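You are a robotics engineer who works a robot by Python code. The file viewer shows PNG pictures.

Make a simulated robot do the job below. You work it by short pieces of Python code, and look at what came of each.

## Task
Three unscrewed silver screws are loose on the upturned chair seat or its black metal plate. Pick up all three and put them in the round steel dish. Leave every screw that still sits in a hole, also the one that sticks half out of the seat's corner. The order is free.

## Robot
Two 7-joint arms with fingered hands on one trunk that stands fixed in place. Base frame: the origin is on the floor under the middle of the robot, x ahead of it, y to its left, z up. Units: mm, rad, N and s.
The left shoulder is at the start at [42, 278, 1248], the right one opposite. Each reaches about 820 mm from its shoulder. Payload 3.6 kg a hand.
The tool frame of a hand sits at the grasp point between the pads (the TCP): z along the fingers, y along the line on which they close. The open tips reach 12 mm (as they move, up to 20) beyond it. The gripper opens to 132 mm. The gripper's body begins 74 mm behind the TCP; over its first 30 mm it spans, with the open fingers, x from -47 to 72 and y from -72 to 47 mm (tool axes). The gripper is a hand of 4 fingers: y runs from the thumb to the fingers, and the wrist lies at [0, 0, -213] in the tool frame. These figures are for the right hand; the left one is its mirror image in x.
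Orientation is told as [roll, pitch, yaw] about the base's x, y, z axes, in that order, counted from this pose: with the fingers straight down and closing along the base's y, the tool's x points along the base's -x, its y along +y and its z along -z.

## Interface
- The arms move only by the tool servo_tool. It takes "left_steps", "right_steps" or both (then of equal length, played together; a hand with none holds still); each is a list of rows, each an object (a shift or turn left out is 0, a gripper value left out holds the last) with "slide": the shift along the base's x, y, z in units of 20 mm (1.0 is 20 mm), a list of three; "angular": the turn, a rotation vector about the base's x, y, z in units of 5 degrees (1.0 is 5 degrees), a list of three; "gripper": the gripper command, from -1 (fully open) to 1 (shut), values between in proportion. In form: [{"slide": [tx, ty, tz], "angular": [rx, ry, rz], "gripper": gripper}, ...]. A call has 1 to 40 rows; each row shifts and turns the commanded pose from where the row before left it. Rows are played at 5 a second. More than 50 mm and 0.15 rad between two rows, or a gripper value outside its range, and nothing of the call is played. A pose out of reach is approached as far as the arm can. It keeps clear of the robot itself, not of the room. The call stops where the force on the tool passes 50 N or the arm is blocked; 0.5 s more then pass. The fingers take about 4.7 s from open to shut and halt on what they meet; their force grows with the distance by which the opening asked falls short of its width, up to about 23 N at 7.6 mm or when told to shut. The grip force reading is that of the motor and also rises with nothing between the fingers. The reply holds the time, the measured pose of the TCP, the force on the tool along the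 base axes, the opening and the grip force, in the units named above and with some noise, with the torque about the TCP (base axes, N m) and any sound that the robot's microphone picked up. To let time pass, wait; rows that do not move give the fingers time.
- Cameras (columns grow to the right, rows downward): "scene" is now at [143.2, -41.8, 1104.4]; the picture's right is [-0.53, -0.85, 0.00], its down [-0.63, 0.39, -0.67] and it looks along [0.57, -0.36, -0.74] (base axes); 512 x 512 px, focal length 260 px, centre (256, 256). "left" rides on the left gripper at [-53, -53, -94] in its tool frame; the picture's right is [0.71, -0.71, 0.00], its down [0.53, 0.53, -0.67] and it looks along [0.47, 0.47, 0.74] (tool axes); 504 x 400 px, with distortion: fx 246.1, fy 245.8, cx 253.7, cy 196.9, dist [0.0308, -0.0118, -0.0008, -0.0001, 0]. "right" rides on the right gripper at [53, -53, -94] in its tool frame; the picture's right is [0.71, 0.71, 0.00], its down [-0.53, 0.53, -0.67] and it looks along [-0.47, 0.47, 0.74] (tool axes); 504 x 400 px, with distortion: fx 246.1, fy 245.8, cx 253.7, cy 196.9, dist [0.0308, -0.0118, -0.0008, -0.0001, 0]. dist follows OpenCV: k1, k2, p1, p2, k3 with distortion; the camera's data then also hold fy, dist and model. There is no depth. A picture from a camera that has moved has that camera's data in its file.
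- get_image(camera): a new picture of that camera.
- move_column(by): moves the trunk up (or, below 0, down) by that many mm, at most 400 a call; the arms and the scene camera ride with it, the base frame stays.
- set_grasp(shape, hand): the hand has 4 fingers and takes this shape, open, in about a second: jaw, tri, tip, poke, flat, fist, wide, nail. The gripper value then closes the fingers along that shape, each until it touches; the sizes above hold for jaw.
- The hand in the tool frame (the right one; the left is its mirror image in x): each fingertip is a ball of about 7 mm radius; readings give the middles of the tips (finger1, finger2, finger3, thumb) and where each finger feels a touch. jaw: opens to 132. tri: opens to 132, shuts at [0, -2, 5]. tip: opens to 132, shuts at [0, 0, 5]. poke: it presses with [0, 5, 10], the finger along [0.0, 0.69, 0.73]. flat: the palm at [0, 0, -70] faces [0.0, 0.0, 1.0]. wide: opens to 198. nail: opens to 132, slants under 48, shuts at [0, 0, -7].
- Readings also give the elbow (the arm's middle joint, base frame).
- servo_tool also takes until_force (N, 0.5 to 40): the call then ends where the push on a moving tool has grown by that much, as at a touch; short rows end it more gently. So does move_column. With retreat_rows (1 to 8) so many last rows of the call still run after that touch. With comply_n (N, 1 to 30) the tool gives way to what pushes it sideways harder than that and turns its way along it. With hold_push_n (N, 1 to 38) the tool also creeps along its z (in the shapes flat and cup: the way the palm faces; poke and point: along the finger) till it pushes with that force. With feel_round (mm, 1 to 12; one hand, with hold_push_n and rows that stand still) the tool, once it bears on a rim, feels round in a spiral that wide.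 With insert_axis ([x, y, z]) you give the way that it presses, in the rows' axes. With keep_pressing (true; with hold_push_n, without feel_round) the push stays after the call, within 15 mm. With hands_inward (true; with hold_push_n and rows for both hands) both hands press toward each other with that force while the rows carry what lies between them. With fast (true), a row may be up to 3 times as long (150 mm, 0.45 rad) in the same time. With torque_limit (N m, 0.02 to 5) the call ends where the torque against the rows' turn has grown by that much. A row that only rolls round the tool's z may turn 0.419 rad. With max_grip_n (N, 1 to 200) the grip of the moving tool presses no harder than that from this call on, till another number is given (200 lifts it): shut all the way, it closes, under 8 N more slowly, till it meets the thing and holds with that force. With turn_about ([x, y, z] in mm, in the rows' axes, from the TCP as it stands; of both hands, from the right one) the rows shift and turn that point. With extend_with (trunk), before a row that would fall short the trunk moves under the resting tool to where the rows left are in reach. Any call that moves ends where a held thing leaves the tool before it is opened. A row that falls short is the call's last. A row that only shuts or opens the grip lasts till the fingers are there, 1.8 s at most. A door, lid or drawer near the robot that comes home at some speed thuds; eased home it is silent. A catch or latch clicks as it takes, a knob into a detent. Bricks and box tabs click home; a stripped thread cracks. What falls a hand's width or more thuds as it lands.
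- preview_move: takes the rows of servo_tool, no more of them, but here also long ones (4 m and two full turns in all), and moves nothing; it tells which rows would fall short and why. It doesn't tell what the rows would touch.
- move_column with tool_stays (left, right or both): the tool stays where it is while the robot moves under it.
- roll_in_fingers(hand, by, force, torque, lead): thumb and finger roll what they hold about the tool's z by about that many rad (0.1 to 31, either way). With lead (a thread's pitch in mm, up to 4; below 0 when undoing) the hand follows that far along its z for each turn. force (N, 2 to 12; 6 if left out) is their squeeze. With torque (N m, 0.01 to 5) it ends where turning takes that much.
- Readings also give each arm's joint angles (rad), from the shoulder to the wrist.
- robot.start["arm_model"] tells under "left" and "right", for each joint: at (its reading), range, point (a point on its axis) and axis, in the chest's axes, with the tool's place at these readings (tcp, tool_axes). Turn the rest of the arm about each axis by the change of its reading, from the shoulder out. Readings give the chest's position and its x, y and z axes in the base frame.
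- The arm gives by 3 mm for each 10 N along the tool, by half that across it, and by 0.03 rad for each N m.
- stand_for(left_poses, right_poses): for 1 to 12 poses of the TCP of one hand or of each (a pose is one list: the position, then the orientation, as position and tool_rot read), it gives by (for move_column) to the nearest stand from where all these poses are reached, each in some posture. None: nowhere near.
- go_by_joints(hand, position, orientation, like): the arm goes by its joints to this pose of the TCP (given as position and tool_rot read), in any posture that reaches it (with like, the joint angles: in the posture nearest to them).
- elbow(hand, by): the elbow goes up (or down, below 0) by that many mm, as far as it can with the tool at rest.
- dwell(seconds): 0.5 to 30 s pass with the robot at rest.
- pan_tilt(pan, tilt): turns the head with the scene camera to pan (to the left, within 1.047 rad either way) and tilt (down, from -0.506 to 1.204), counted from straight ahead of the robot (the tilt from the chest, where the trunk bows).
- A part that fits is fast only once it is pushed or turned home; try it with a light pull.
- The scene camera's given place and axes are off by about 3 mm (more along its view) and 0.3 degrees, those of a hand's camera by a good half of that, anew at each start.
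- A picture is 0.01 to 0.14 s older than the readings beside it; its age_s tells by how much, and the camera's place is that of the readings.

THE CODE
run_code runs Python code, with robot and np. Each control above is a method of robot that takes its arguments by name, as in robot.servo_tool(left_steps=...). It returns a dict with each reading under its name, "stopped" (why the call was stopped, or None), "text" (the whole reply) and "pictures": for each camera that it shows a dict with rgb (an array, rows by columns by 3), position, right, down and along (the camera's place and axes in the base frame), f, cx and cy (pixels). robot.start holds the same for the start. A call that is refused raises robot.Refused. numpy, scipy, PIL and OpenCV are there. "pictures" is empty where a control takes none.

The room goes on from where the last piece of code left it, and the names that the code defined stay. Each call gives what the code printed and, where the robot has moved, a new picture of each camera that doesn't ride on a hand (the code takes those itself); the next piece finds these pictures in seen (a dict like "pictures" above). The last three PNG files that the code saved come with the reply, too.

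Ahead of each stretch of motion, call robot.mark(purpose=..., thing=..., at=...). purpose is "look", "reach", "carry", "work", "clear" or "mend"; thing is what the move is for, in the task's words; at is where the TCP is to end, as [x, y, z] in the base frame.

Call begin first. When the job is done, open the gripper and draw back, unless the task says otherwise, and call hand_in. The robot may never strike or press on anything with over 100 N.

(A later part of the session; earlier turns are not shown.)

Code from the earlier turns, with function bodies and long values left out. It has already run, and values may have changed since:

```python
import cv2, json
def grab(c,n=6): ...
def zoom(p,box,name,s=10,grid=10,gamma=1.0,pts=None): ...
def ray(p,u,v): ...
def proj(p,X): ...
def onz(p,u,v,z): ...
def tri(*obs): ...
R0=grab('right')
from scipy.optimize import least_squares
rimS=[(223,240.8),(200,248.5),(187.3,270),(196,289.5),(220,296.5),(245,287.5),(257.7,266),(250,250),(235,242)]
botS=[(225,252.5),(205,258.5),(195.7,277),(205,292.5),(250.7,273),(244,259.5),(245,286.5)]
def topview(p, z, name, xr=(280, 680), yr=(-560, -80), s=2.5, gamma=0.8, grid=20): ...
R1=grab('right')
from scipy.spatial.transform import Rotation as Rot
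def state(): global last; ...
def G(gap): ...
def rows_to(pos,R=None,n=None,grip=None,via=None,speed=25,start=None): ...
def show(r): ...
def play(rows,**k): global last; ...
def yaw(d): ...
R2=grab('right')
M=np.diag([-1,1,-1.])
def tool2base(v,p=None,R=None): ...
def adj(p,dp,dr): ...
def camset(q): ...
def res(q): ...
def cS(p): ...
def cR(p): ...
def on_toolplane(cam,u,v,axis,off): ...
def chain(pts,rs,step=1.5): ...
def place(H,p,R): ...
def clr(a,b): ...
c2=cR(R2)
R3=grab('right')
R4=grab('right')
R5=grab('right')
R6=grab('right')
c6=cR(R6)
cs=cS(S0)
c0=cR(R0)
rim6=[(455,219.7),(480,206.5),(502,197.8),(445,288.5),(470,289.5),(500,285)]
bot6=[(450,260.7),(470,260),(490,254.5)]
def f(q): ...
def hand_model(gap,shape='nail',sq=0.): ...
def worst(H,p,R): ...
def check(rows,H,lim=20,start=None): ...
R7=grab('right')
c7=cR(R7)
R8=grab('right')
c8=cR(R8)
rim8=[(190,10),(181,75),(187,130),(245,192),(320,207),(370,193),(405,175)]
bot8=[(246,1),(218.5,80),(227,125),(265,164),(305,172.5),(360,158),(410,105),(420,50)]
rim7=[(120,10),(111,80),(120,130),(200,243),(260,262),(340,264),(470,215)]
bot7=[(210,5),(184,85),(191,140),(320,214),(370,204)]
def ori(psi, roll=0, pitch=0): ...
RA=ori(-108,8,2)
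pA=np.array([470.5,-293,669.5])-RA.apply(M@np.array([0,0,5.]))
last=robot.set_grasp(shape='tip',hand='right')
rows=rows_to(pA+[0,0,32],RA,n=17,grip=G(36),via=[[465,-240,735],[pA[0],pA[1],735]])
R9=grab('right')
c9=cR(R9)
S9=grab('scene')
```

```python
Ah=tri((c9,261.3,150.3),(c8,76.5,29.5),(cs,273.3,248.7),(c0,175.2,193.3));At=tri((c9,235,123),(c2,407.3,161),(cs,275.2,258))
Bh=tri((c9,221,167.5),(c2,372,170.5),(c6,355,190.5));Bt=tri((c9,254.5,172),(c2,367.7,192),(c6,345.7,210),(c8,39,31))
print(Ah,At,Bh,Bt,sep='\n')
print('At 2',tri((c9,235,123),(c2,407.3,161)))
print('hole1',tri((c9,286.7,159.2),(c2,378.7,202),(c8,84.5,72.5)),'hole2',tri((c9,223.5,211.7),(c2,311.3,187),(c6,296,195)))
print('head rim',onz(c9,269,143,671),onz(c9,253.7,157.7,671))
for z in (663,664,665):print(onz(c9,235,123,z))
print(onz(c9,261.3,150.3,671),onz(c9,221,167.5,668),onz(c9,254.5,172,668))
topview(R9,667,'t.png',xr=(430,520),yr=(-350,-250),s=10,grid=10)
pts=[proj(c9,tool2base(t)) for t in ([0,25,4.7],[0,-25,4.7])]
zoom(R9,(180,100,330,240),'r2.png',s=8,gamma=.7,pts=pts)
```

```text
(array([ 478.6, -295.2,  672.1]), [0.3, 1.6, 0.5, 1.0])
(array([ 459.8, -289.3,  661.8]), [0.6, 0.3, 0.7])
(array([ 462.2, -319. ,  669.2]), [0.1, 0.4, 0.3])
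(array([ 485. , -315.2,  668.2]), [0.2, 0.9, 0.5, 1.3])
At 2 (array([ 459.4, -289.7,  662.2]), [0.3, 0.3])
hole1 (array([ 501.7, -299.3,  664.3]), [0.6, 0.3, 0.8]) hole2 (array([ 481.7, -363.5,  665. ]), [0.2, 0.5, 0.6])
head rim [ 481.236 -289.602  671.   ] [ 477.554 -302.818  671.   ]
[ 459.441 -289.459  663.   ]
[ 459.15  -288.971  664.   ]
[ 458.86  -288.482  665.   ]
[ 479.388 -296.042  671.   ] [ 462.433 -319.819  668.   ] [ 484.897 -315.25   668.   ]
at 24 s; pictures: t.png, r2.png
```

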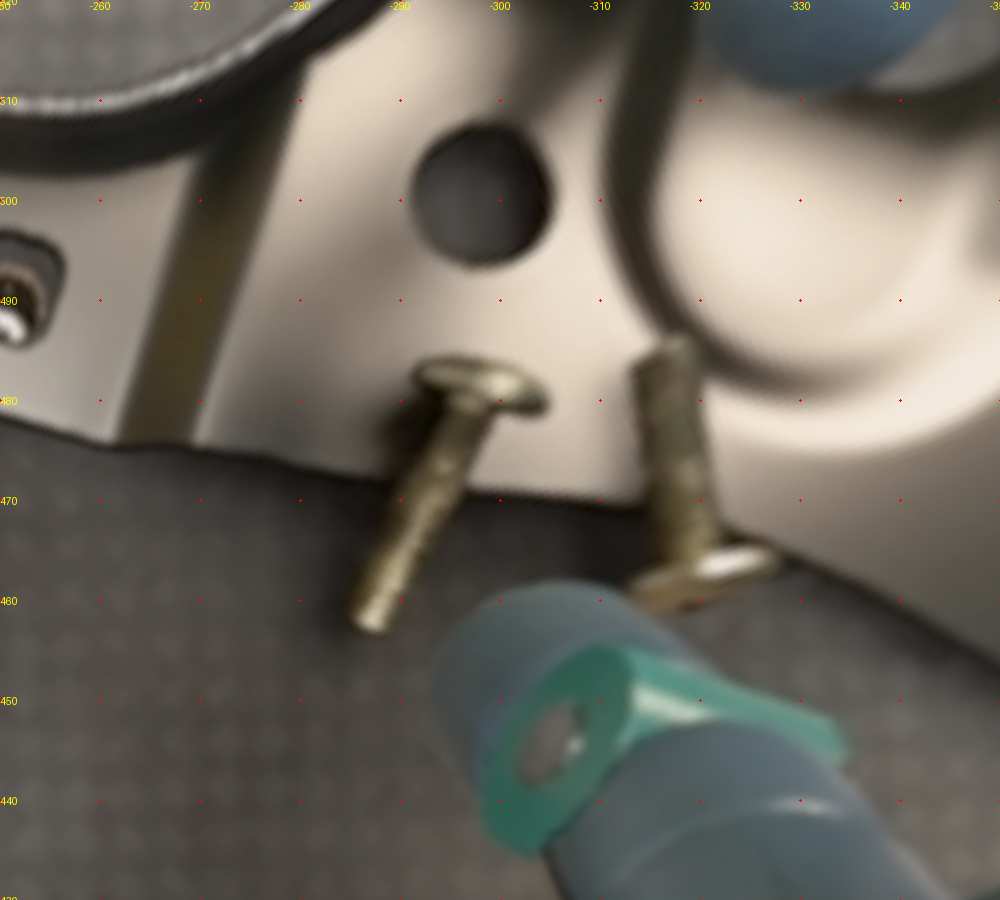

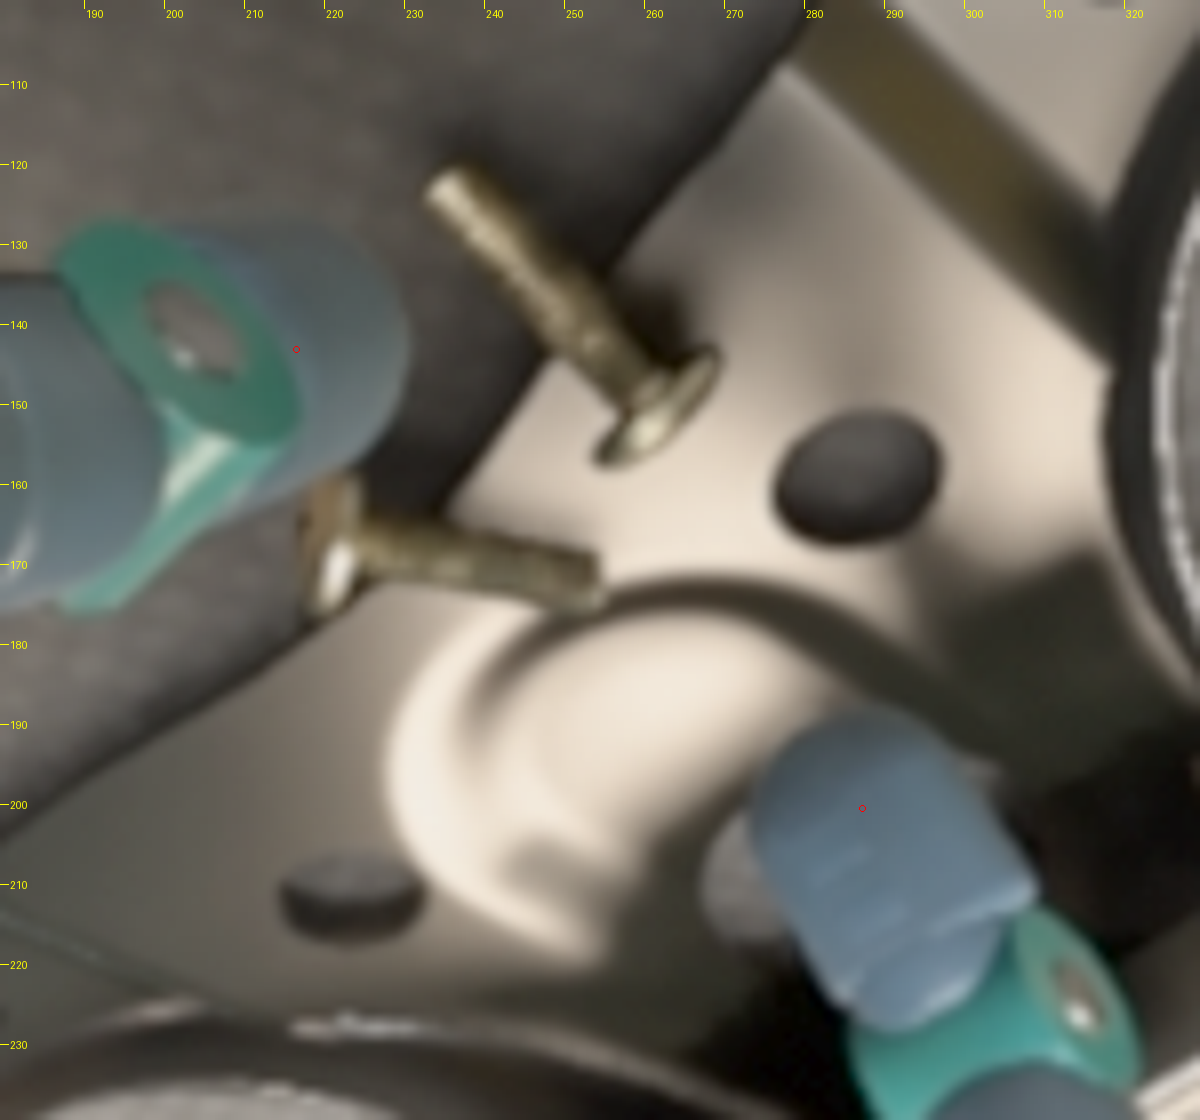

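```python
RA=ori(-107.6,9.5,2)
midA=np.array([469.9,-292.8,669.5]);pA=midA-RA.apply(M@np.array([0,0,4.7]));print(pA)
robot.mark(purpose="reach",thing="second loose silver screw, on the plate's edge",at=pA.tolist())
r=play(rows_to(pA+[-0.5,0,8],RA,n=4))
def intool(X):
    p,R=state();return (M@R.inv().apply(np.array(X)-p)).round(1)
R10=grab('right');c10=cR(R10)
zoom(R10,(180,100,330,240),'r2.png',s=8,gamma=.7,pts=[proj(c10,[479,-295.7,671.5]),proj(c10,[459.5,-289.5,662.3])])
print(tool2base([0,25,4.7]),tool2base([0,-25,4.7]),tool2base([0,0,4.7]))
```

```text
[ 469.112 -292.72   674.133]
stopped: None
time_s: 25.5
right_position: [469.1, -294.8, 682.5]
right_tool_rot: [0.158, 0.038, -1.88]
right_contact_force: [0.5, -0.1, 0.9]
right_wrist_torque: [0.03, -0.04, -0.03]
right_finger_gap: 36.7
right_finger_force: 0.1
right_shape: tip
right_fingertips: [[95.4, 0.4, -8.2], [-0.5, 25.0, 4.4], [-96.0, -0.1, -9.8], [0.0, -24.7, 4.4]]
right_joint angles: [0.419, 0.454, -0.585, 1.213, 0.531, -1.22, 0.775]
right_elbow: [175.0, -395.8, 977.7]
right joints allow a turn about the tool's z of: [2.793, -4.363]
chest position: [3.9, -0.9, 1228.8]
[ 493.33  -302.512  681.793] [ 446.386 -287.202  673.931] [ 469.858 -294.857  677.862]
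at 26 s; pictures: scene, r2.png
```

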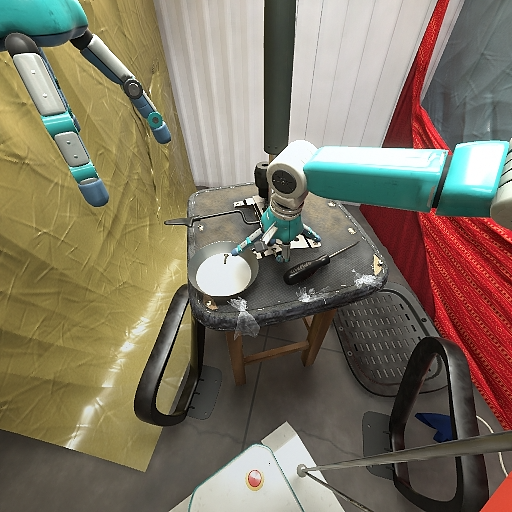

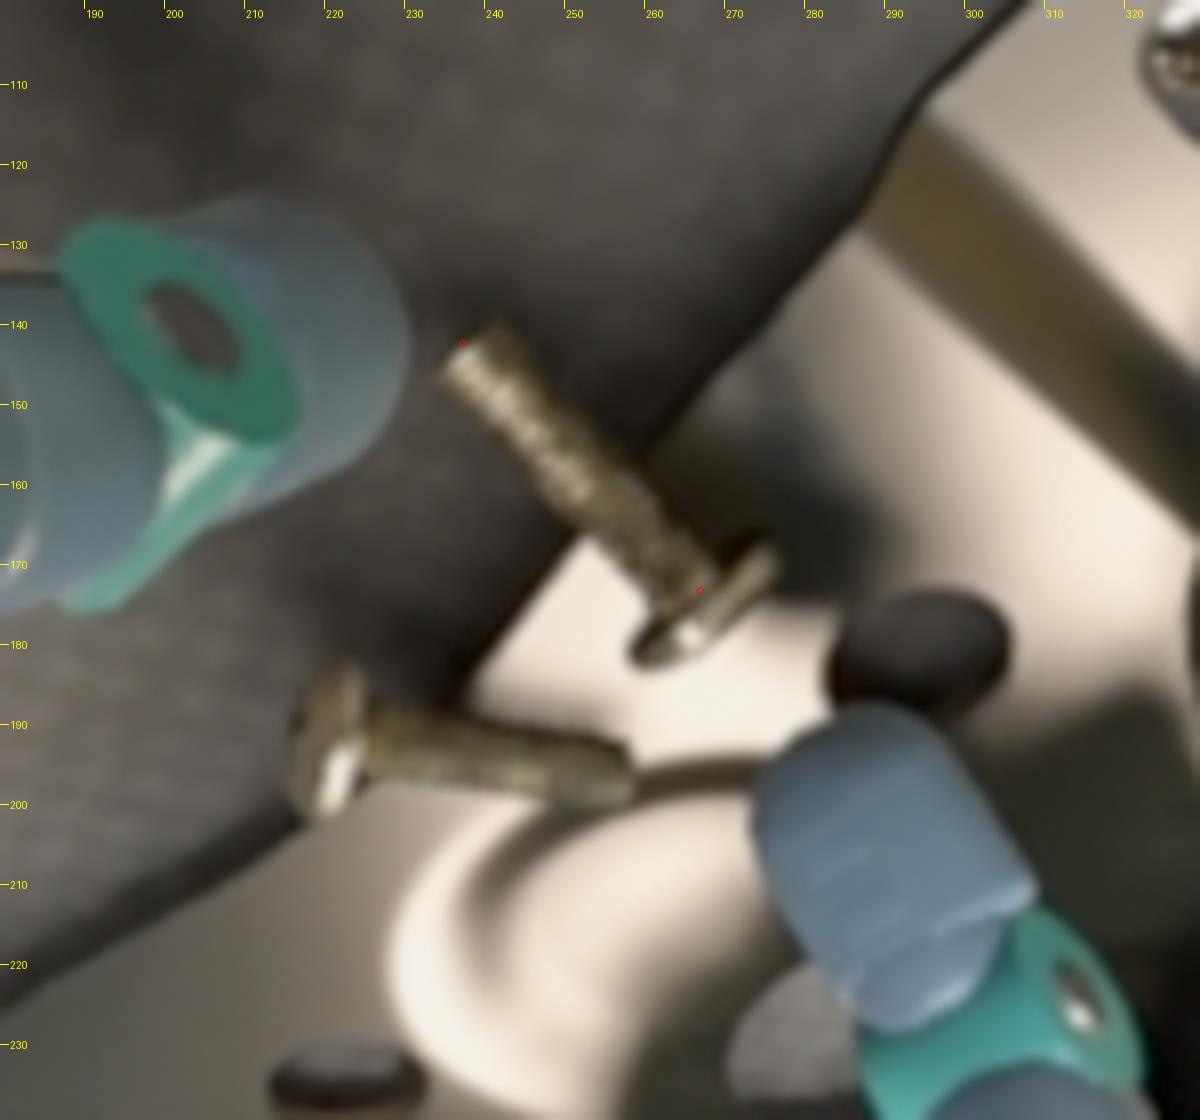

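```python
a=onz(c10,267.3,175.2,671.5);b=onz(c10,238.3,143.3,662.3);print(a,b)
m=(a+b)/2+0.65*np.array([.95,-.3,0]);e=m-tool2base([0,0,4.7]);print(e)
rows=[{'slide':[e[0]/40,e[1]/40,-2.5/20]}]*2+[{'slide':[0,0,-1/20]}]*7
r=play(rows,until_force=2)
R11=grab('right');c11=cR(R11)
zoom(R11,(180,100,330,240),'r2.png',s=8,gamma=.7,pts=[proj(c11,[479,-295.7,671.5]),proj(c11,[459.5,-289.5,662.3])])
print(tool2base([0,25,4.7]),tool2base([0,-25,4.7]),tool2base([0,0,4.7]))
```

```text
[ 479.796 -296.858  671.5  ] [ 460.164 -289.757  662.3  ]
[  0.739   1.355 -10.962]
stopped: stopped in row 6 (right hand): the force on the tool changed by as much as was asked; the commanded pose now lies on the row's line, as far along as the tool got
time_s: 27.2
right_position: [470.5, -291.0, 677.6]
right_tool_rot: [0.158, 0.038, -1.882]
right_contact_force: [-0.3, -0.6, 0.1]
right_wrist_torque: [-0.01, 0.02, -0.01]
right_finger_gap: 36.7
right_finger_force: 0.0
right_shape: tip
right_fingertips: [[95.4, 0.4, -8.2], [-0.5, 25.0, 4.4], [-96.0, -0.1, -9.8], [0.0, -24.7, 4.4]]
right_joint angles: [0.426, 0.44, -0.588, 1.18, 0.525, -1.199, 0.77]
right_elbow: [181.0, -389.2, 976.4]
right joints allow a turn about the tool's z of: [2.793, -4.363]
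chest position: [3.1, 0.3, 1229.0]
stopped in row 6 (right hand): the force on the tool changed by as much as was asked; the commanded pose now lies on the row's line, as far along as the tool got
[ 494.715 -298.761  676.893] [ 447.801 -283.357  669.031] [ 471.258 -291.059  672.962]
at 27 s; pictures: scene, r2.png
```

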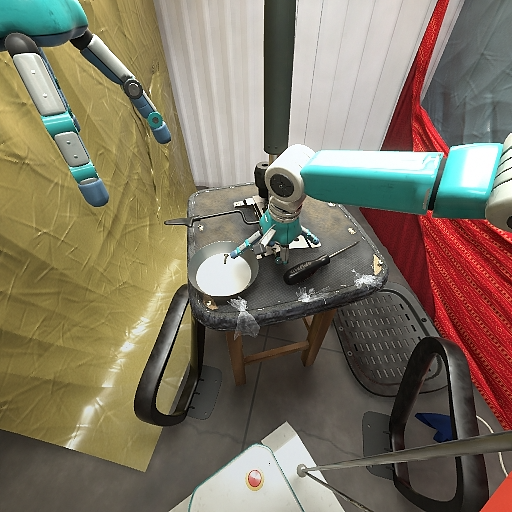

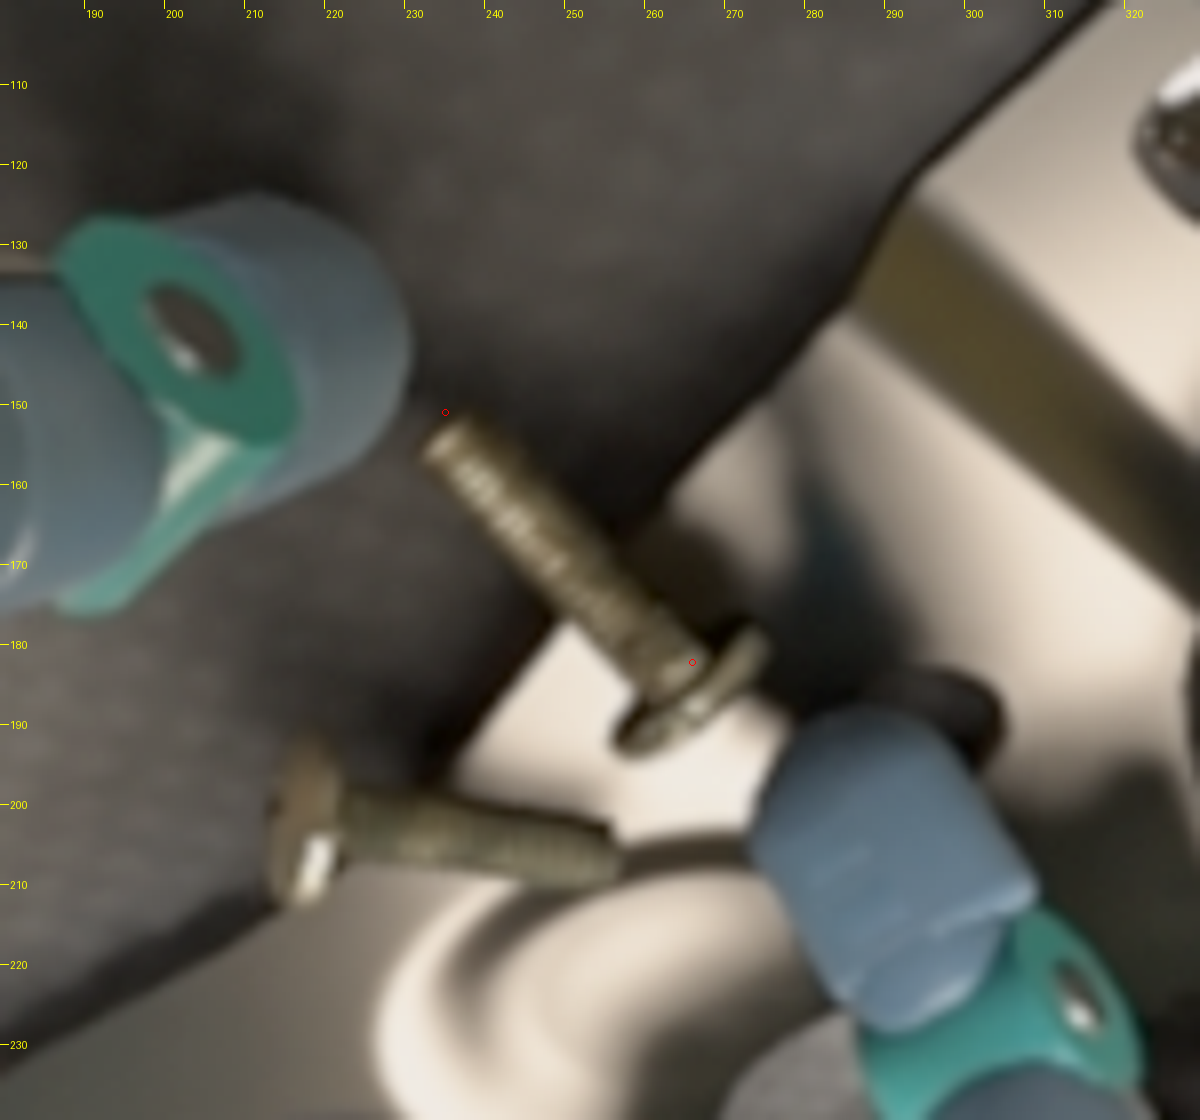

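```python
a=onz(c11,265.7,186,671.5);b=onz(c11,235.7,154,662.3);print(a,b,intool(a),intool(b))
g=robot.get_image(camera='right');print(g['text'])
print(tri((c9,235,123),(c11,235.7,154)),tri((c9,261.3,150.3),(c11,265.7,186)))
S11=grab('scene');zoom(S11,(190,170,350,320),'s.png',s=6,gamma=.8)
zoom(R11,(0,0,504,400),'r.png',s=2,grid=50,gamma=.8)
print([ (robot.get_image(camera='right')['pictures']['right']['position']).tolist() for _ in range(5)],R11['position'])
```

```text
[ 480.192 -298.133  671.5  ] [ 460.466 -291.072  662.3  ] [-4.1 10.3  7.7] [ -3.7 -11.8  13.5]
taken
(array([ 457.3, -285.8,  670.5]), [0.0, 0.0]) (array([ 474.6, -290.8,  680.6]), [0.3, 0.3])
[[421.0, -225.8, 762.7], [421.0, -225.8, 762.7], [421.0, -225.8, 762.7], [421.0, -225.8, 762.7], [421.0, -225.8, 762.7]] [ 421.  -225.8  762.7]
at 27 s; pictures: s.png, r.png
```

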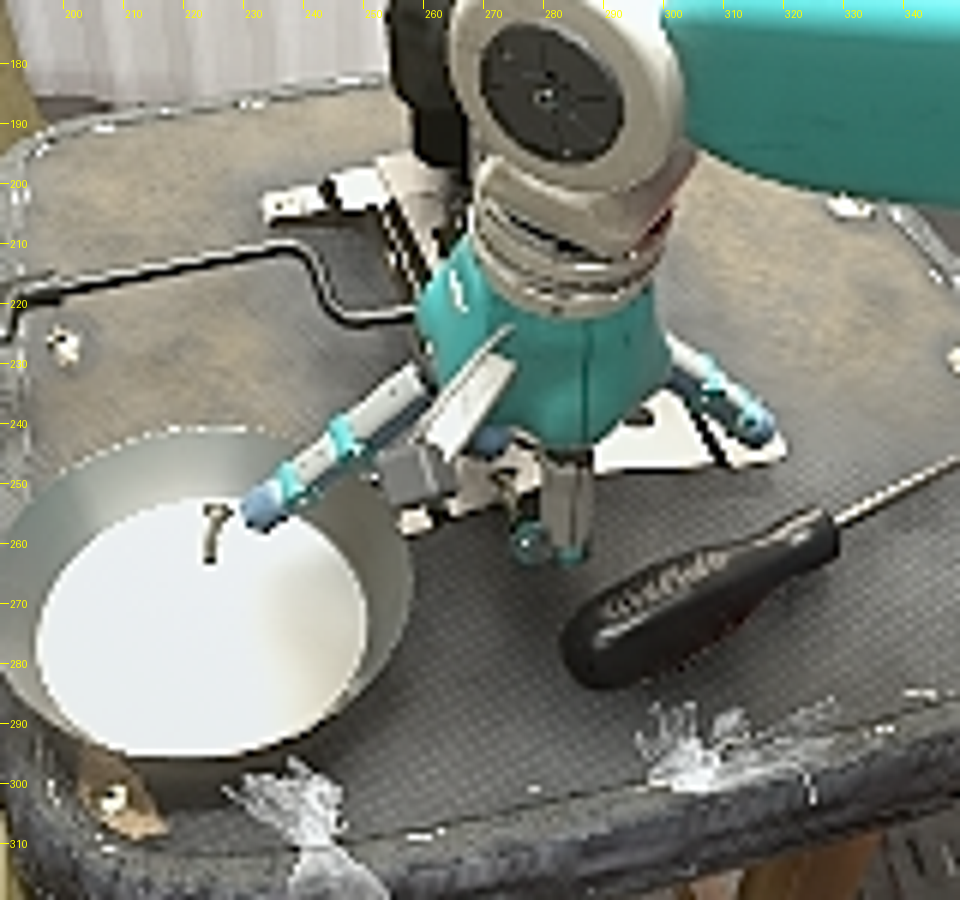

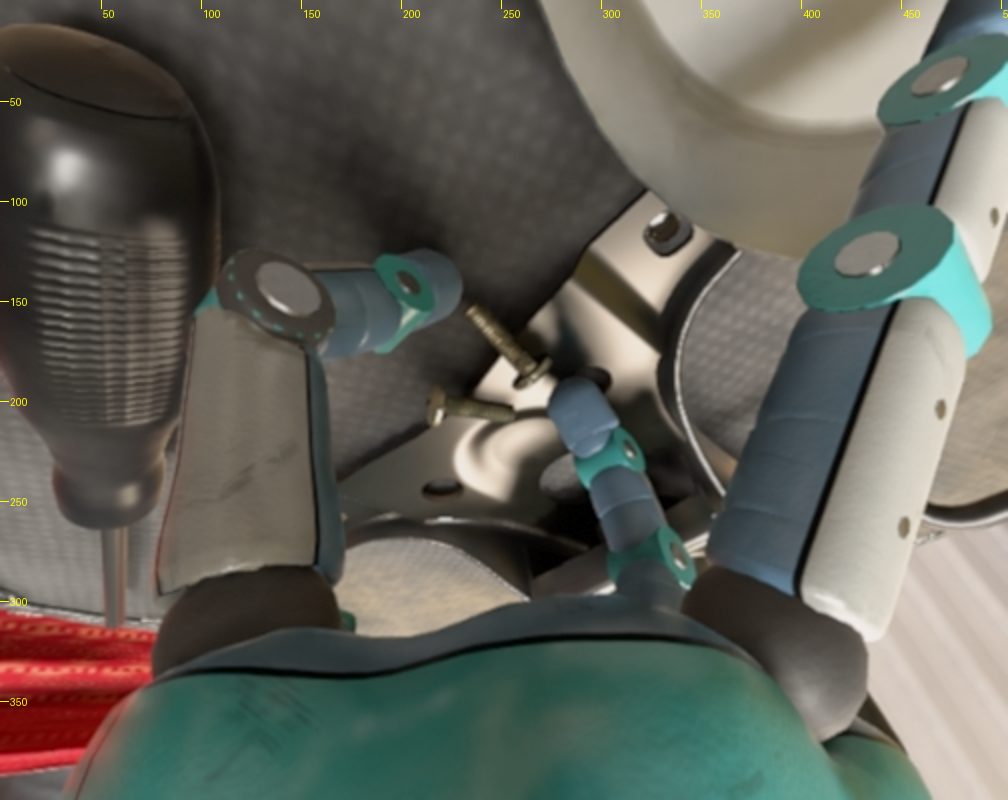

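```python
# dense alignment of the plate/fabric texture: camera shift relative to view R9
def track(Ra,ca,Rb,cb,pts3,half=7,s=4):
    out=[]
    for X in pts3:
        def patch(R,c,h):
            xs=X[0]+np.arange(-h*s,h*s+1)/s;ys=X[1]+np.arange(-h*s,h*s+1)/s
            XX,YY=np.meshgrid(xs,ys,indexing='ij');D=np.stack([XX,YY,np.full_like(XX,X[2])],-1)-c['position']
            q=np.stack([D@c['right'],D@c['down'],D@c['along']],-1);x=q[...,0]/q[...,2];y=q[...,1]/q[...,2]
            k1,k2,p1,p2,_=c['dist'];r2=x*x+y*y;k=1+k1*r2+k2*r2*r2
            x,y=x*k+2*p1*x*y+p2*(r2+2*x*x),y*k+p1*(r2+2*y*y)+2*p2*x*y
            return cv2.remap(np.log(10+R['rgb'].mean(2)).astype(np.float32),(c['cx']+c['f']*x).astype(np.float32),(c['cy']+c['fy']*y).astype(np.float32),cv2.INTER_CUBIC)
        m=cv2.matchTemplate(patch(Rb,cb,half+4),patch(Ra,ca,half),cv2.TM_CCOEFF_NORMED)
        i,j=np.unravel_index(m.argmax(),m.shape);out.append((i/s-4,j/s-4,m.max()))
    return np.array(out)
F=np.array([[481.7,-363.5,665],[493.4,-251.3,661.5],[462.5,-319,669],[483,-315.5,668.5],[479,-295.7,671.5],[461,-290,663],[476,-268,664],[505,-272,664],[450,-398,661]])
def camshift(Rb,cb,F=F):
    t=track(R9,c9,Rb,cb,F,half=9);print(t.round(2).tolist())
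    ok=t[:,2]>.7
    uv=[proj(cb,X+[a,b,0]) for X,(a,b,_) in zip(F[ok],t[ok])]
    def f(d):
        c=dict(cb);c['position']=cb['position']+d
        return np.ravel([proj(c,X)-u for X,u in zip(F[ok],uv)])
    s=least_squares(f,[0,0,0],loss='soft_l1',f_scale=.5);print('shift',s.x,np.std(s.fun));return s.x
d10=camshift(R10,c10);d11=camshift(R11,c11)
def cam_tool(c):  # tool pose from the camera's data
    B=np.array([c['right'],c['down'],c['along']]).T
    return B
print(intool(R11['position']), R10['position'],R11['position'])
```

```text
[[-0.5, 0.75, 0.97], [-0.75, -0.5, 0.81], [0.25, -0.5, 0.86], [-0.75, -0.25, 0.96], [0.75, -0.5, 0.73], [0.25, -0.75, 0.91], [0.0, -1.0, 0.95], [0.25, -0.75, 0.97], [4.0, 1.0, 0.32]]
shift [-0.53   1.22   0.956] 0.6274702384476993
[[-0.25, -0.25, 0.97], [-0.25, -1.75, 0.75], [0.5, -2.0, 0.82], [-0.75, -1.25, 0.94], [0.25, -1.5, 0.6], [0.75, -2.0, 0.88], [0.25, -2.0, 0.94], [0.75, -2.0, 0.97], [4.0, -1.0, 0.25]]
shift [-0.659  2.261  0.712] 0.6171552642109852
[ 50.1 -53.2 -92.8] [ 420.  -227.1  768.9] [ 421.  -225.8  762.7]
at 27 s; pictures: none, as the robot has not moved
```

```python
data=[(R0,[232.6,-347.7,906.3],[0,0,.004]),(R1,[232.4,-347.2,906.1],[0,.002,.004]),(R2,[419.4,-411.8,736.2],[-.001,-.003,-.807]),(R3,[423.8,-412.3,681],[.002,-.001,-.555]),
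(R4,[424.2,-415.4,661],[.004,-.001,-.557]),(R5,[424,-415.6,660.7],[.004,-.003,-.557]),(R6,[423.8,-414.7,733.1],[.003,.006,-.555]),(R7,[516,-188.9,671.6],[.003,0,-.557]),
(R8,[509.2,-198.1,724.5],[.001,-.002,-.557]),(R9,[468.2,-292.2,707],[.14,.033,-1.889]),(R10,[469.1,-294.8,682.5],[.158,.038,-1.88]),(R11,[470.5,-291,677.6],[.158,.038,-1.882])]
ps=[];Bs=[]
for c,p,e in data:
    T=Rot.from_euler('xyz',e).as_matrix()@M;ps.append(T.T@(c['position']-p));Bs.append(T.T@cam_tool(c))
print(np.array(ps).round(1));mp=np.median(ps,0);mB=np.mean(Bs,0);print(mp,mB)
def toolpose(c):
    T=cam_tool(c)@np.linalg.inv(mB);return c['position']-T@mp,T
AH=np.array([479.3,-295.8,671.3]);AT=np.array([459.6,-289.7,662.5])
for R_,d in((R9,0),(R10,d10),(R11,d11)):
    p,T=toolpose(R_);print(p,p+d,T.T@(AH-p-d),T.T@(AT-p-d))
```

```text
[[ 53.4 -53.8 -93. ]
 [ 53.5 -53.8 -92.9]
 [ 53.5 -53.  -93.7]
 [ 51.7 -53.8 -91.6]
 [ 52.8 -54.6 -94.6]
 [ 52.7 -54.5 -94.7]
 [ 53.1 -54.2 -93.1]
 [ 53.2 -53.8 -94.5]
 [ 53.6 -52.2 -94. ]
 [ 52.3 -53.7 -94.7]
 [ 52.8 -53.2 -94. ]
 [ 50.1 -53.2 -92.8]]
[ 52.945 -53.787 -93.834] [[ 0.707 -0.525 -0.474]
 [ 0.707  0.526  0.473]
 [ 0.001 -0.669  0.743]]
[ 467.965 -292.731  707.811] [ 467.965 -292.731  707.811] [-0.616  6.527 37.79 ] [ -1.28  -15.114  43.617]
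[ 469.406 -295.138  682.693] [ 468.877 -293.918  683.649] [ 0.917  8.451 13.872] [  0.436 -13.287  19.35 ]
[ 470.513 -293.822  676.554] [ 469.854 -291.561  677.266] [-1.392  9.231  7.458] [ -1.89  -12.514  12.903]
at 27 s; pictures: none, as the robot has not moved
```

```python
rows=[{'slide':[-.4/20,-.5/20,-1/20]}]*2+[{'slide':[0,0,-1/20]}]*5
r=play(rows,until_force=3)
R12=grab('right');c12=cR(R12)
zoom(R12,(180,100,330,240),'r2.png',s=8,gamma=.7)
d12=camshift(R12,c12);p,T=toolpose(R12);print(p,p+d12,T.T@(AH-p-d12),T.T@(AT-p-d12))
```

```text
stopped: stopped in row 3 (right hand): the force on the tool changed by as much as was asked; the commanded pose now lies on the row's line, as far along as the tool got
time_s: 28.2
right_position: [469.5, -294.1, 676.8]
right_tool_rot: [0.156, 0.038, -1.882]
right_contact_force: [-1.5, 1.0, 2.4]
right_wrist_torque: [0.01, 0.07, -0.03]
right_finger_gap: 34.9
right_finger_force: 0.1
right_shape: tip
right_fingertips: [[95.4, 0.4, -8.2], [-0.5, 25.0, 4.4], [-96.0, -0.1, -9.8], [-0.1, -24.7, 5.9]]
right_touch: [-, -, -, [-3.1, -25.9, 13.1]]
right_joint angles: [0.426, 0.442, -0.586, 1.18, 0.529, -1.199, 0.768]
right_elbow: [182.0, -389.9, 979.0]
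right joints allow a turn about the tool's z of: [2.793, -4.363]
chest position: [2.9, 0.4, 1229.1]
stopped in row 3 (right hand): the force on the tool changed by as much as was asked; the commanded pose now lies on the row's line, as far along as the tool got
[[0.0, 0.5, 0.97], [0.25, 0.0, 0.74], [1.0, -0.25, 0.82], [-0.25, 0.0, 0.94], [0.5, 0.25, 0.54], [1.0, -0.5, 0.88], [0.75, -0.25, 0.94], [1.5, -0.5, 0.96], [4.0, -0.5, 0.2]]
shift [-0.835  0.342  0.223] 0.62799710912341
[ 470.012 -292.94   677.572] [ 469.177 -292.598  677.795] [-0.21   9.48   8.061] [ -0.76  -12.256  13.537]
at 28 s; pictures: scene, r2.png
```

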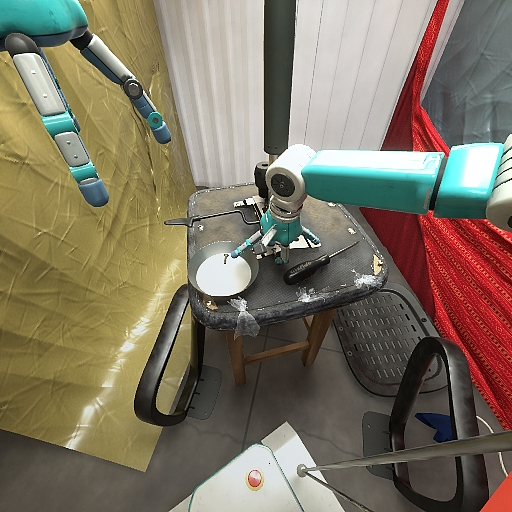

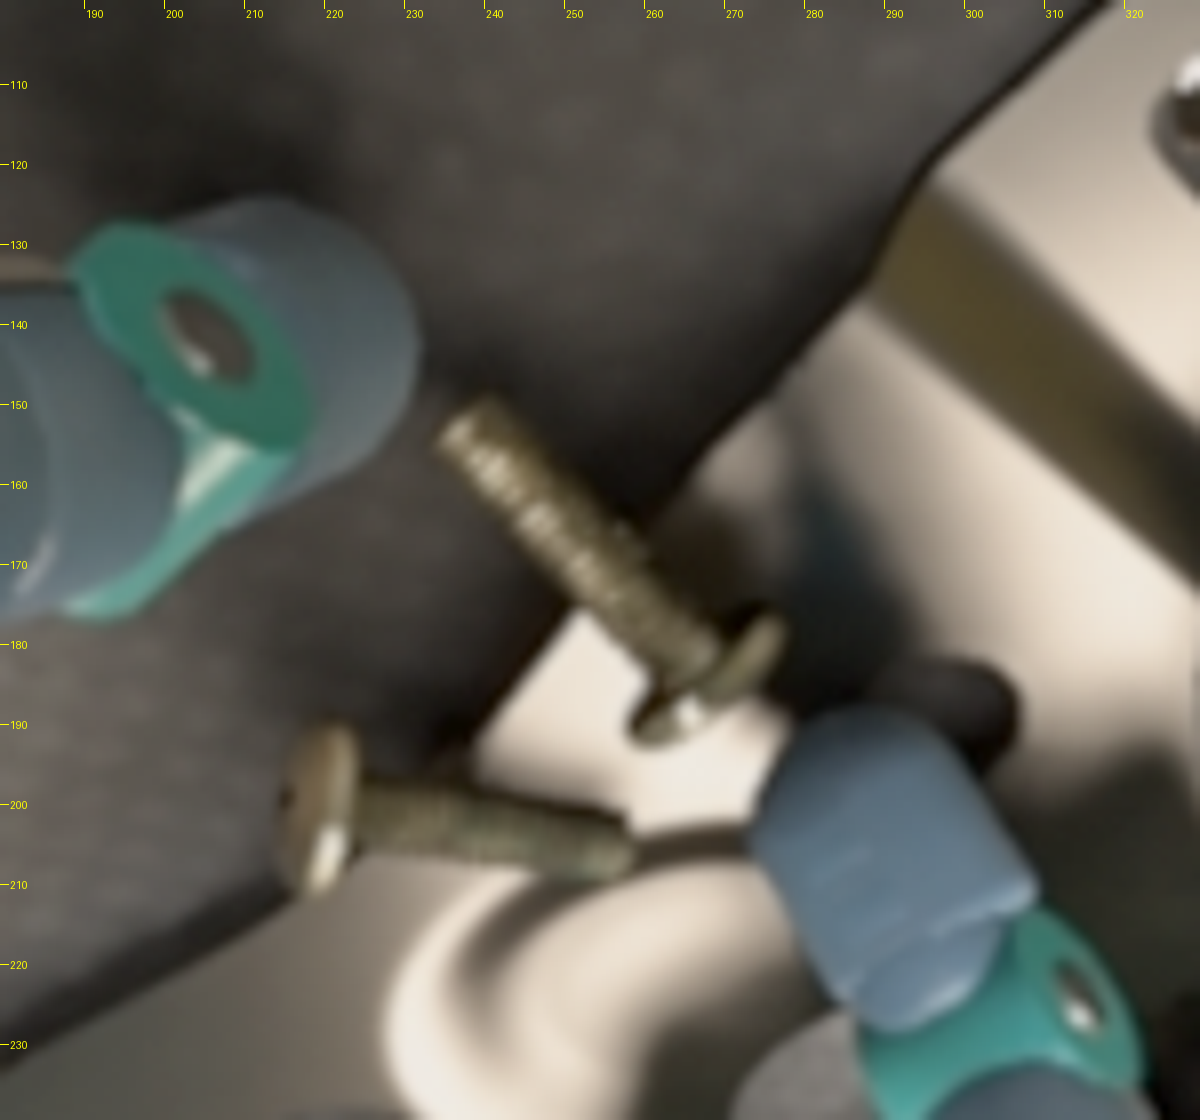

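```python
u=np.array([.953,-.303,0]);Z=np.array([0,0,1.])
def sl(v,**k):return dict(slide=(np.array(v,float)/20).tolist(),**k)
robot.mark(purpose="work",thing="second loose silver screw: nudge its low end up into the pinch",at=[476,-295,680])
r=play([sl(1.2*u,gripper=G(27)),sl(1.2*u),sl(.6*u),sl(1.6*u+.9*Z),sl(1.6*u+.9*Z),sl(1.6*u+.9*Z)])
R13=grab('right');c13=cR(R13)
zoom(R13,(180,100,330,240),'r2.png',s=8,gamma=.7)
F2=F[[0,1,2,3,6,7]]
d13=camshift(R13,c13,F2);p,T=toolpose(R13);print(p,p+d13,T.T@(AH-p-d13),T.T@(AT-p-d13))
cc=dict(c13);cc['position']=c13['position']+d13
zoom(R13,(180,100,330,240),'r2.png',s=8,gamma=.7,pts=[proj(cc,AH),proj(cc,AT)])
```

```text
stopped: None
time_s: 29.8
right_position: [475.3, -295.4, 679.9]
right_tool_rot: [0.158, 0.038, -1.882]
right_contact_force: [0.5, -0.5, 0.4]
right_wrist_torque: [-0.01, -0.03, -0.02]
right_finger_gap: 23.7
right_finger_force: 0.1
right_shape: tip
right_fingertips: [[87.0, -0.6, -2.7], [0.6, 15.5, 4.0], [-85.3, 0.8, -0.8], [0.9, -16.8, 3.4]]
right_joint angles: [0.44, 0.442, -0.581, 1.159, 0.538, -1.197, 0.754]
right_elbow: [183.8, -390.2, 983.8]
right joints allow a turn about the tool's z of: [2.793, -4.189]
chest position: [3.2, 0.3, 1229.1]
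[[-0.5, 1.5, 0.97], [-0.25, -0.75, 0.8], [0.25, -0.5, 0.91], [-1.0, 0.0, 0.93], [0.25, -1.0, 0.94], [0.25, -1.0, 0.98]]
shift [-0.53   1.157  0.991] 0.6319883858814388
[ 476.602 -297.202  678.158] [ 476.071 -296.045  679.149] [0.921 1.743 8.258] [  0.369 -19.989  13.751]
at 30 s; pictures: scene, r2.png
```

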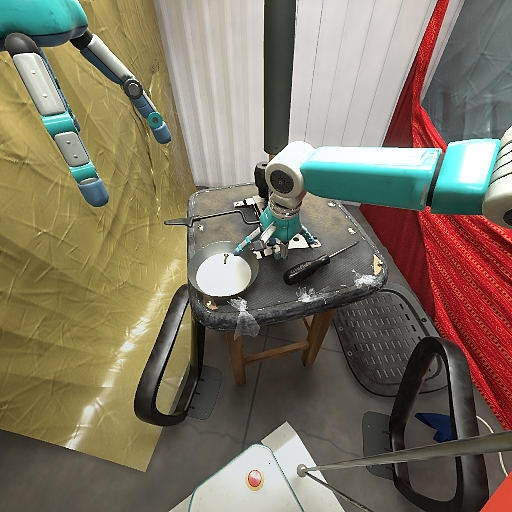

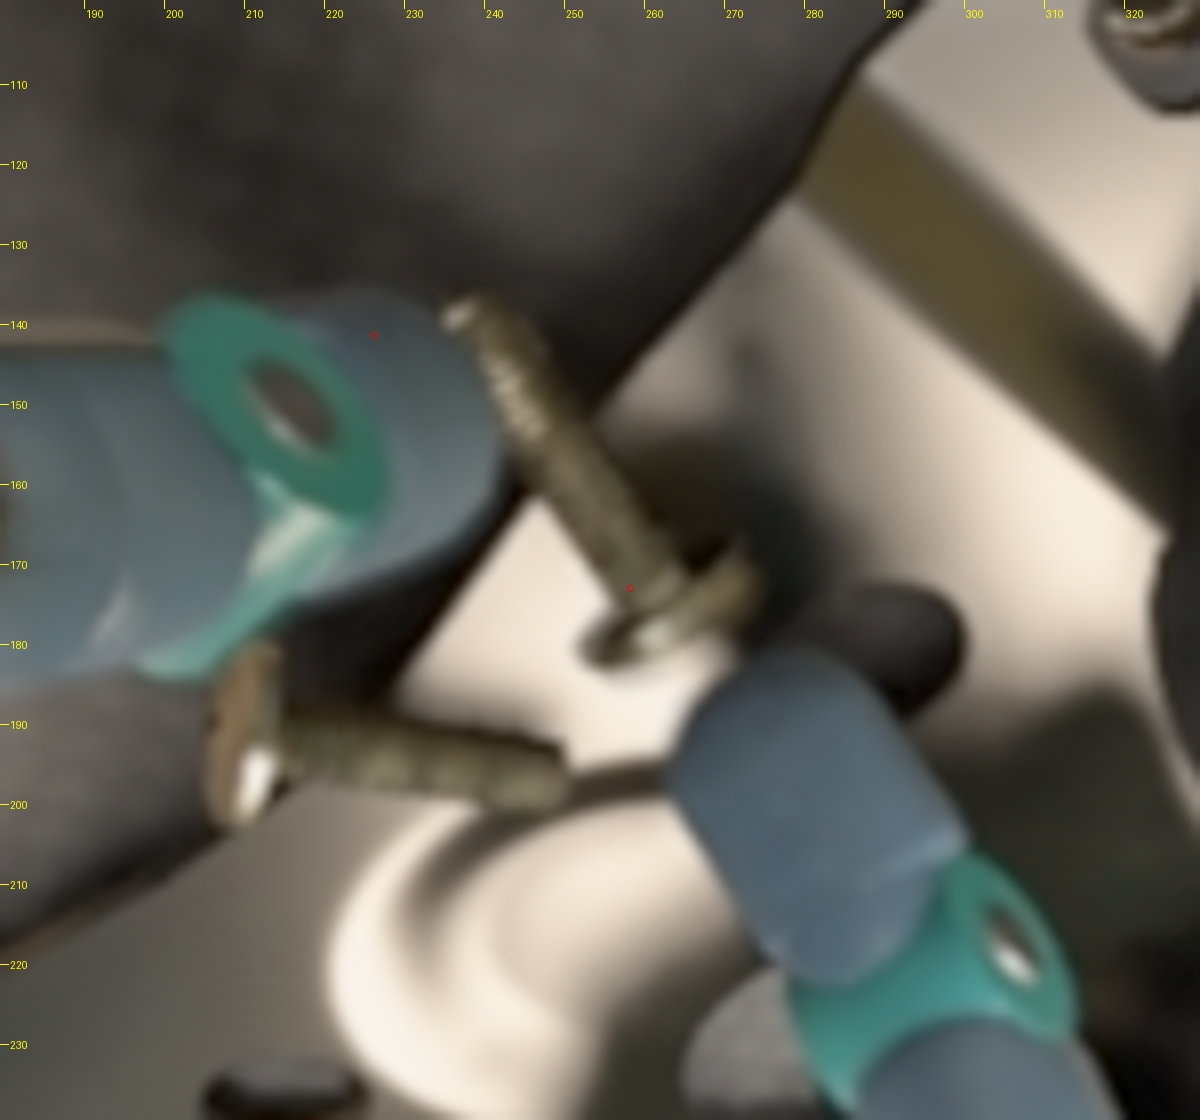

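```python
p13=p+d13
for z in(662.5,664,665.5,667):
    X=onz(cc,238.3,137.7,z);print('end',X,T.T@(X-p13))
for z in(670.5,671.5,673):
    X=onz(cc,263.3,176.5,z);print('head',X,T.T@(X-p13))
S13=grab('scene');zoom(S13,(220,200,330,290),'s.png',s=10,gamma=.7)
zoom(R13,(0,0,504,400),'r.png',s=2,grid=50,gamma=.8)
zoom(R13,(210,120,300,210),'r2.png',s=12,gamma=.5,pts=[proj(cc,p13+T@np.array(t)) for t in([0,15.5,4],[0,-16.8,3.4],[0,19,4.7],[0,-19,4.7])])
print(last['text'])
```

```text
end [ 464.12  -285.519  662.5  ] [  5.727 -17.032  14.42 ]
end [ 463.586 -284.688  664.   ] [  6.412 -17.558  12.844]
end [ 463.051 -283.858  665.5  ] [  7.096 -18.084  11.269]
end [ 462.516 -283.027  667.   ] [  7.78  -18.61    9.694]
head [ 483.344 -297.515  670.5  ] [0.494 5.943 9.709]
head [ 482.755 -296.788  671.5  ] [1.044 5.321 8.62 ]
head [ 481.871 -295.698  673.   ] [1.869 4.388 6.987]
time_s: 29.8
left_position: [417.0, -28.1, 998.7]
left_tool_rot: [0.0, 0.002, 0.001]
left_contact_force: [0.9, 0.2, 0.8]
left_wrist_torque: [-0.02, 0.01, -0.01]
left_finger_gap: 132.1
left_finger_force: 0.1
left_shape: jaw
left_fingertips: [[-73.0, 0.0, 5.1], [0.3, 72.4, 5.3], [73.0, -0.2, 4.7], [-0.4, -73.1, 5.1]]
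left_joint angles: [1.429, 0.276, -1.197, 1.47, -1.73, 1.628, -0.129]
left_elbow: [350.4, 255.1, 1203.5]
right_position: [475.3, -295.4, 679.9]
right_tool_rot: [0.158, 0.038, -1.882]
right_contact_force: [0.5, -0.5, 0.4]
right_wrist_torque: [-0.01, -0.03, -0.02]
right_finger_gap: 23.7
right_finger_force: 0.1
right_shape: tip
right_fingertips: [[87.0, -0.6, -2.7], [0.6, 15.5, 4.0], [-85.3, 0.8, -0.8], [0.9, -16.8, 3.4]]
right_joint angles: [0.44, 0.442, -0.581, 1.159, 0.538, -1.197, 0.754]
right_elbow: [183.8, -390.2, 983.8]
right joints allow a turn about the tool's z of: [2.793, -4.189]
trunk travel left (down, up): [-507.0, 169.0]
chest position: [3.2, 0.3, 1229.1]
chest axes: [[1.0, 0.0, -0.01], [0.0, 1.0, 0.0], [0.01, 0.0, 1.0]]
head pan, tilt: [-0.557, 0.834]
at 30 s; pictures: s.png, r.png, r2.png
```

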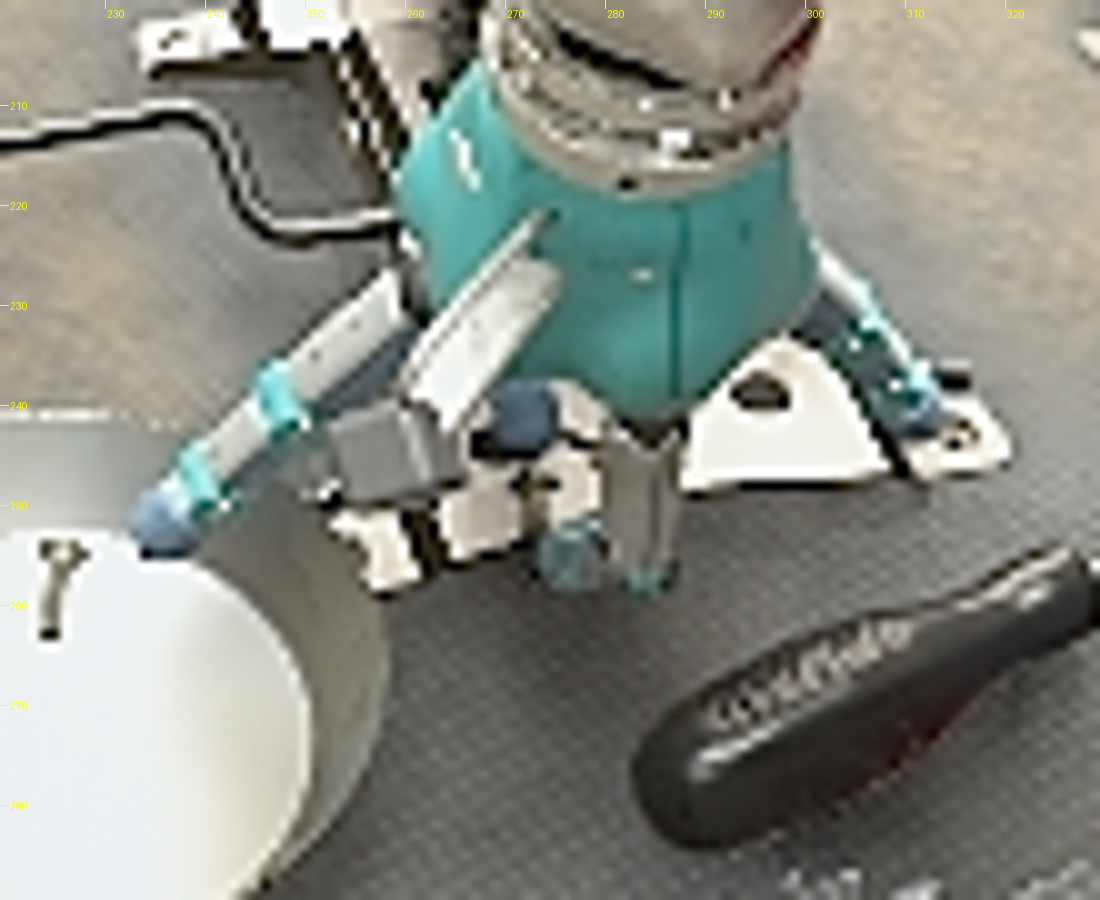

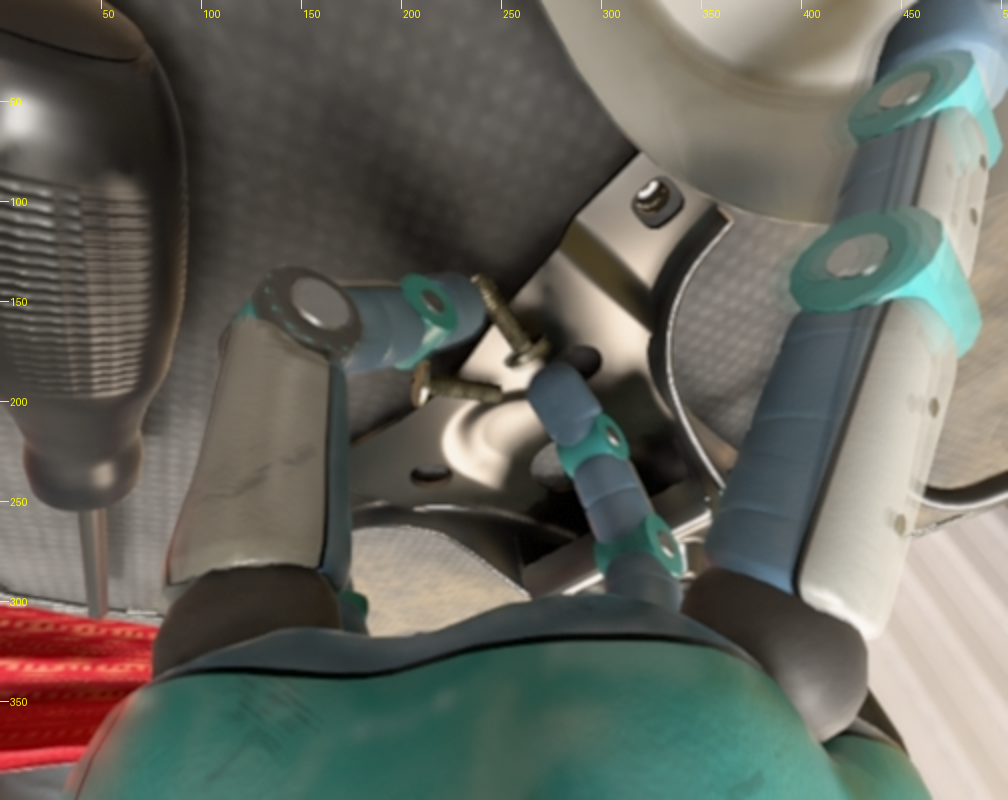

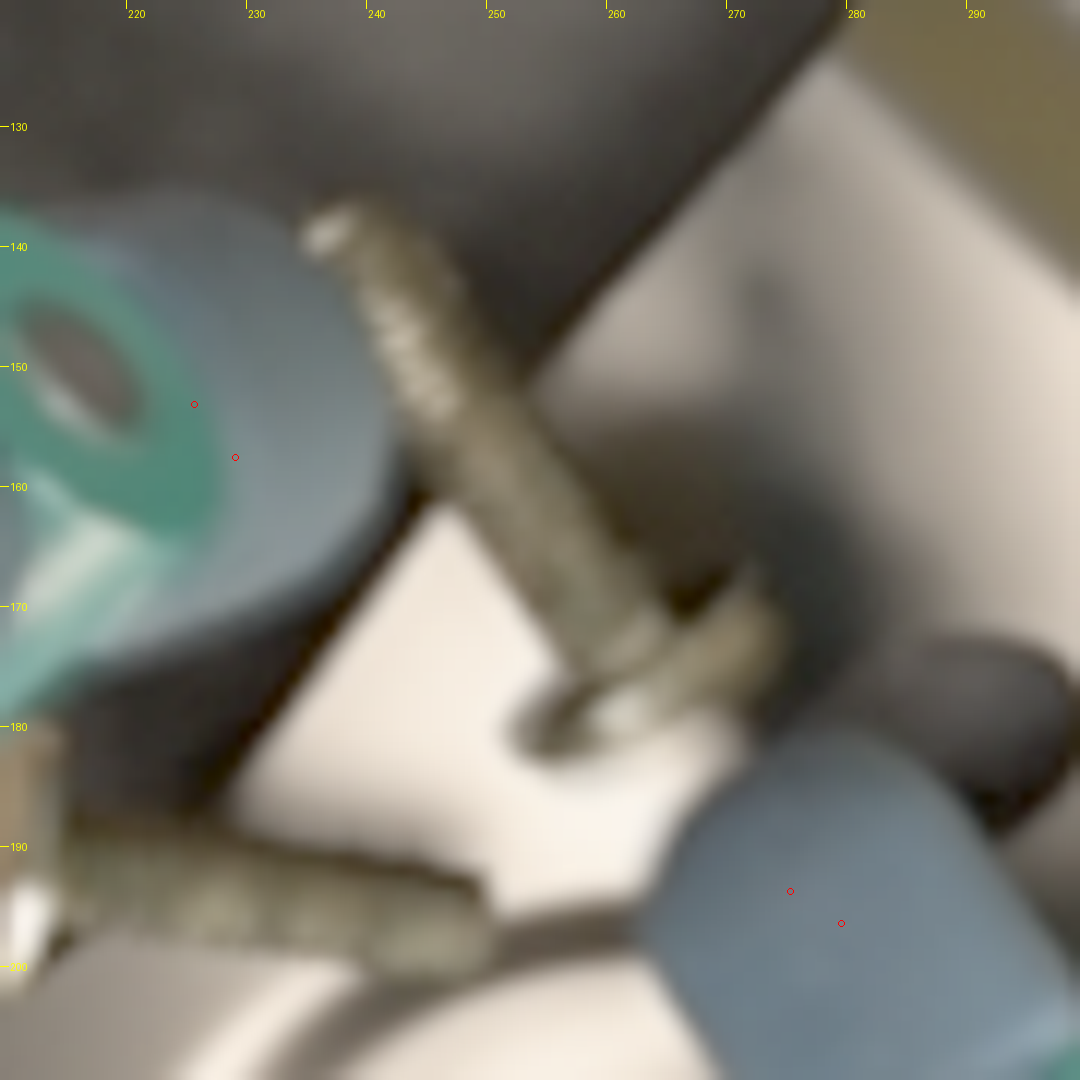

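```python
import time
def look(F_=None,box=(190,110,320,230),s=9,pts3=()):
    global RL,cl,pl,Tl
    RL=grab('right',4);c=cR(RL);d=camshift(RL,c,F2 if F_ is None else F_)
    cl=dict(c);cl['position']=c['position']+d;p,Tl=toolpose(RL);pl=p+d;print('tcp',p,'true',pl)
    zoom(RL,box,'r2.png',s=s,gamma=.6,pts=[proj(cl,X) for X in pts3])
time.sleep(1.0)
look(pts3=[AH,AT])
SL=grab('scene');zoom(SL,(220,200,330,290),'s.png',s=10,gamma=.7)
zoom(RL,(0,0,504,400),'r.png',s=2,grid=50,gamma=.8)
```

```text
[[-0.5, 1.5, 0.97], [-0.25, -0.75, 0.79], [0.25, -0.5, 0.91], [-1.0, 0.0, 0.94], [0.25, -1.0, 0.94], [0.25, -1.0, 0.98]]
shift [-0.53   1.157  0.991] 0.6319883858814388
tcp [ 476.602 -297.202  678.158] true [ 476.071 -296.045  679.149]
at 30 s; pictures: r2.png, s.png, r.png
```

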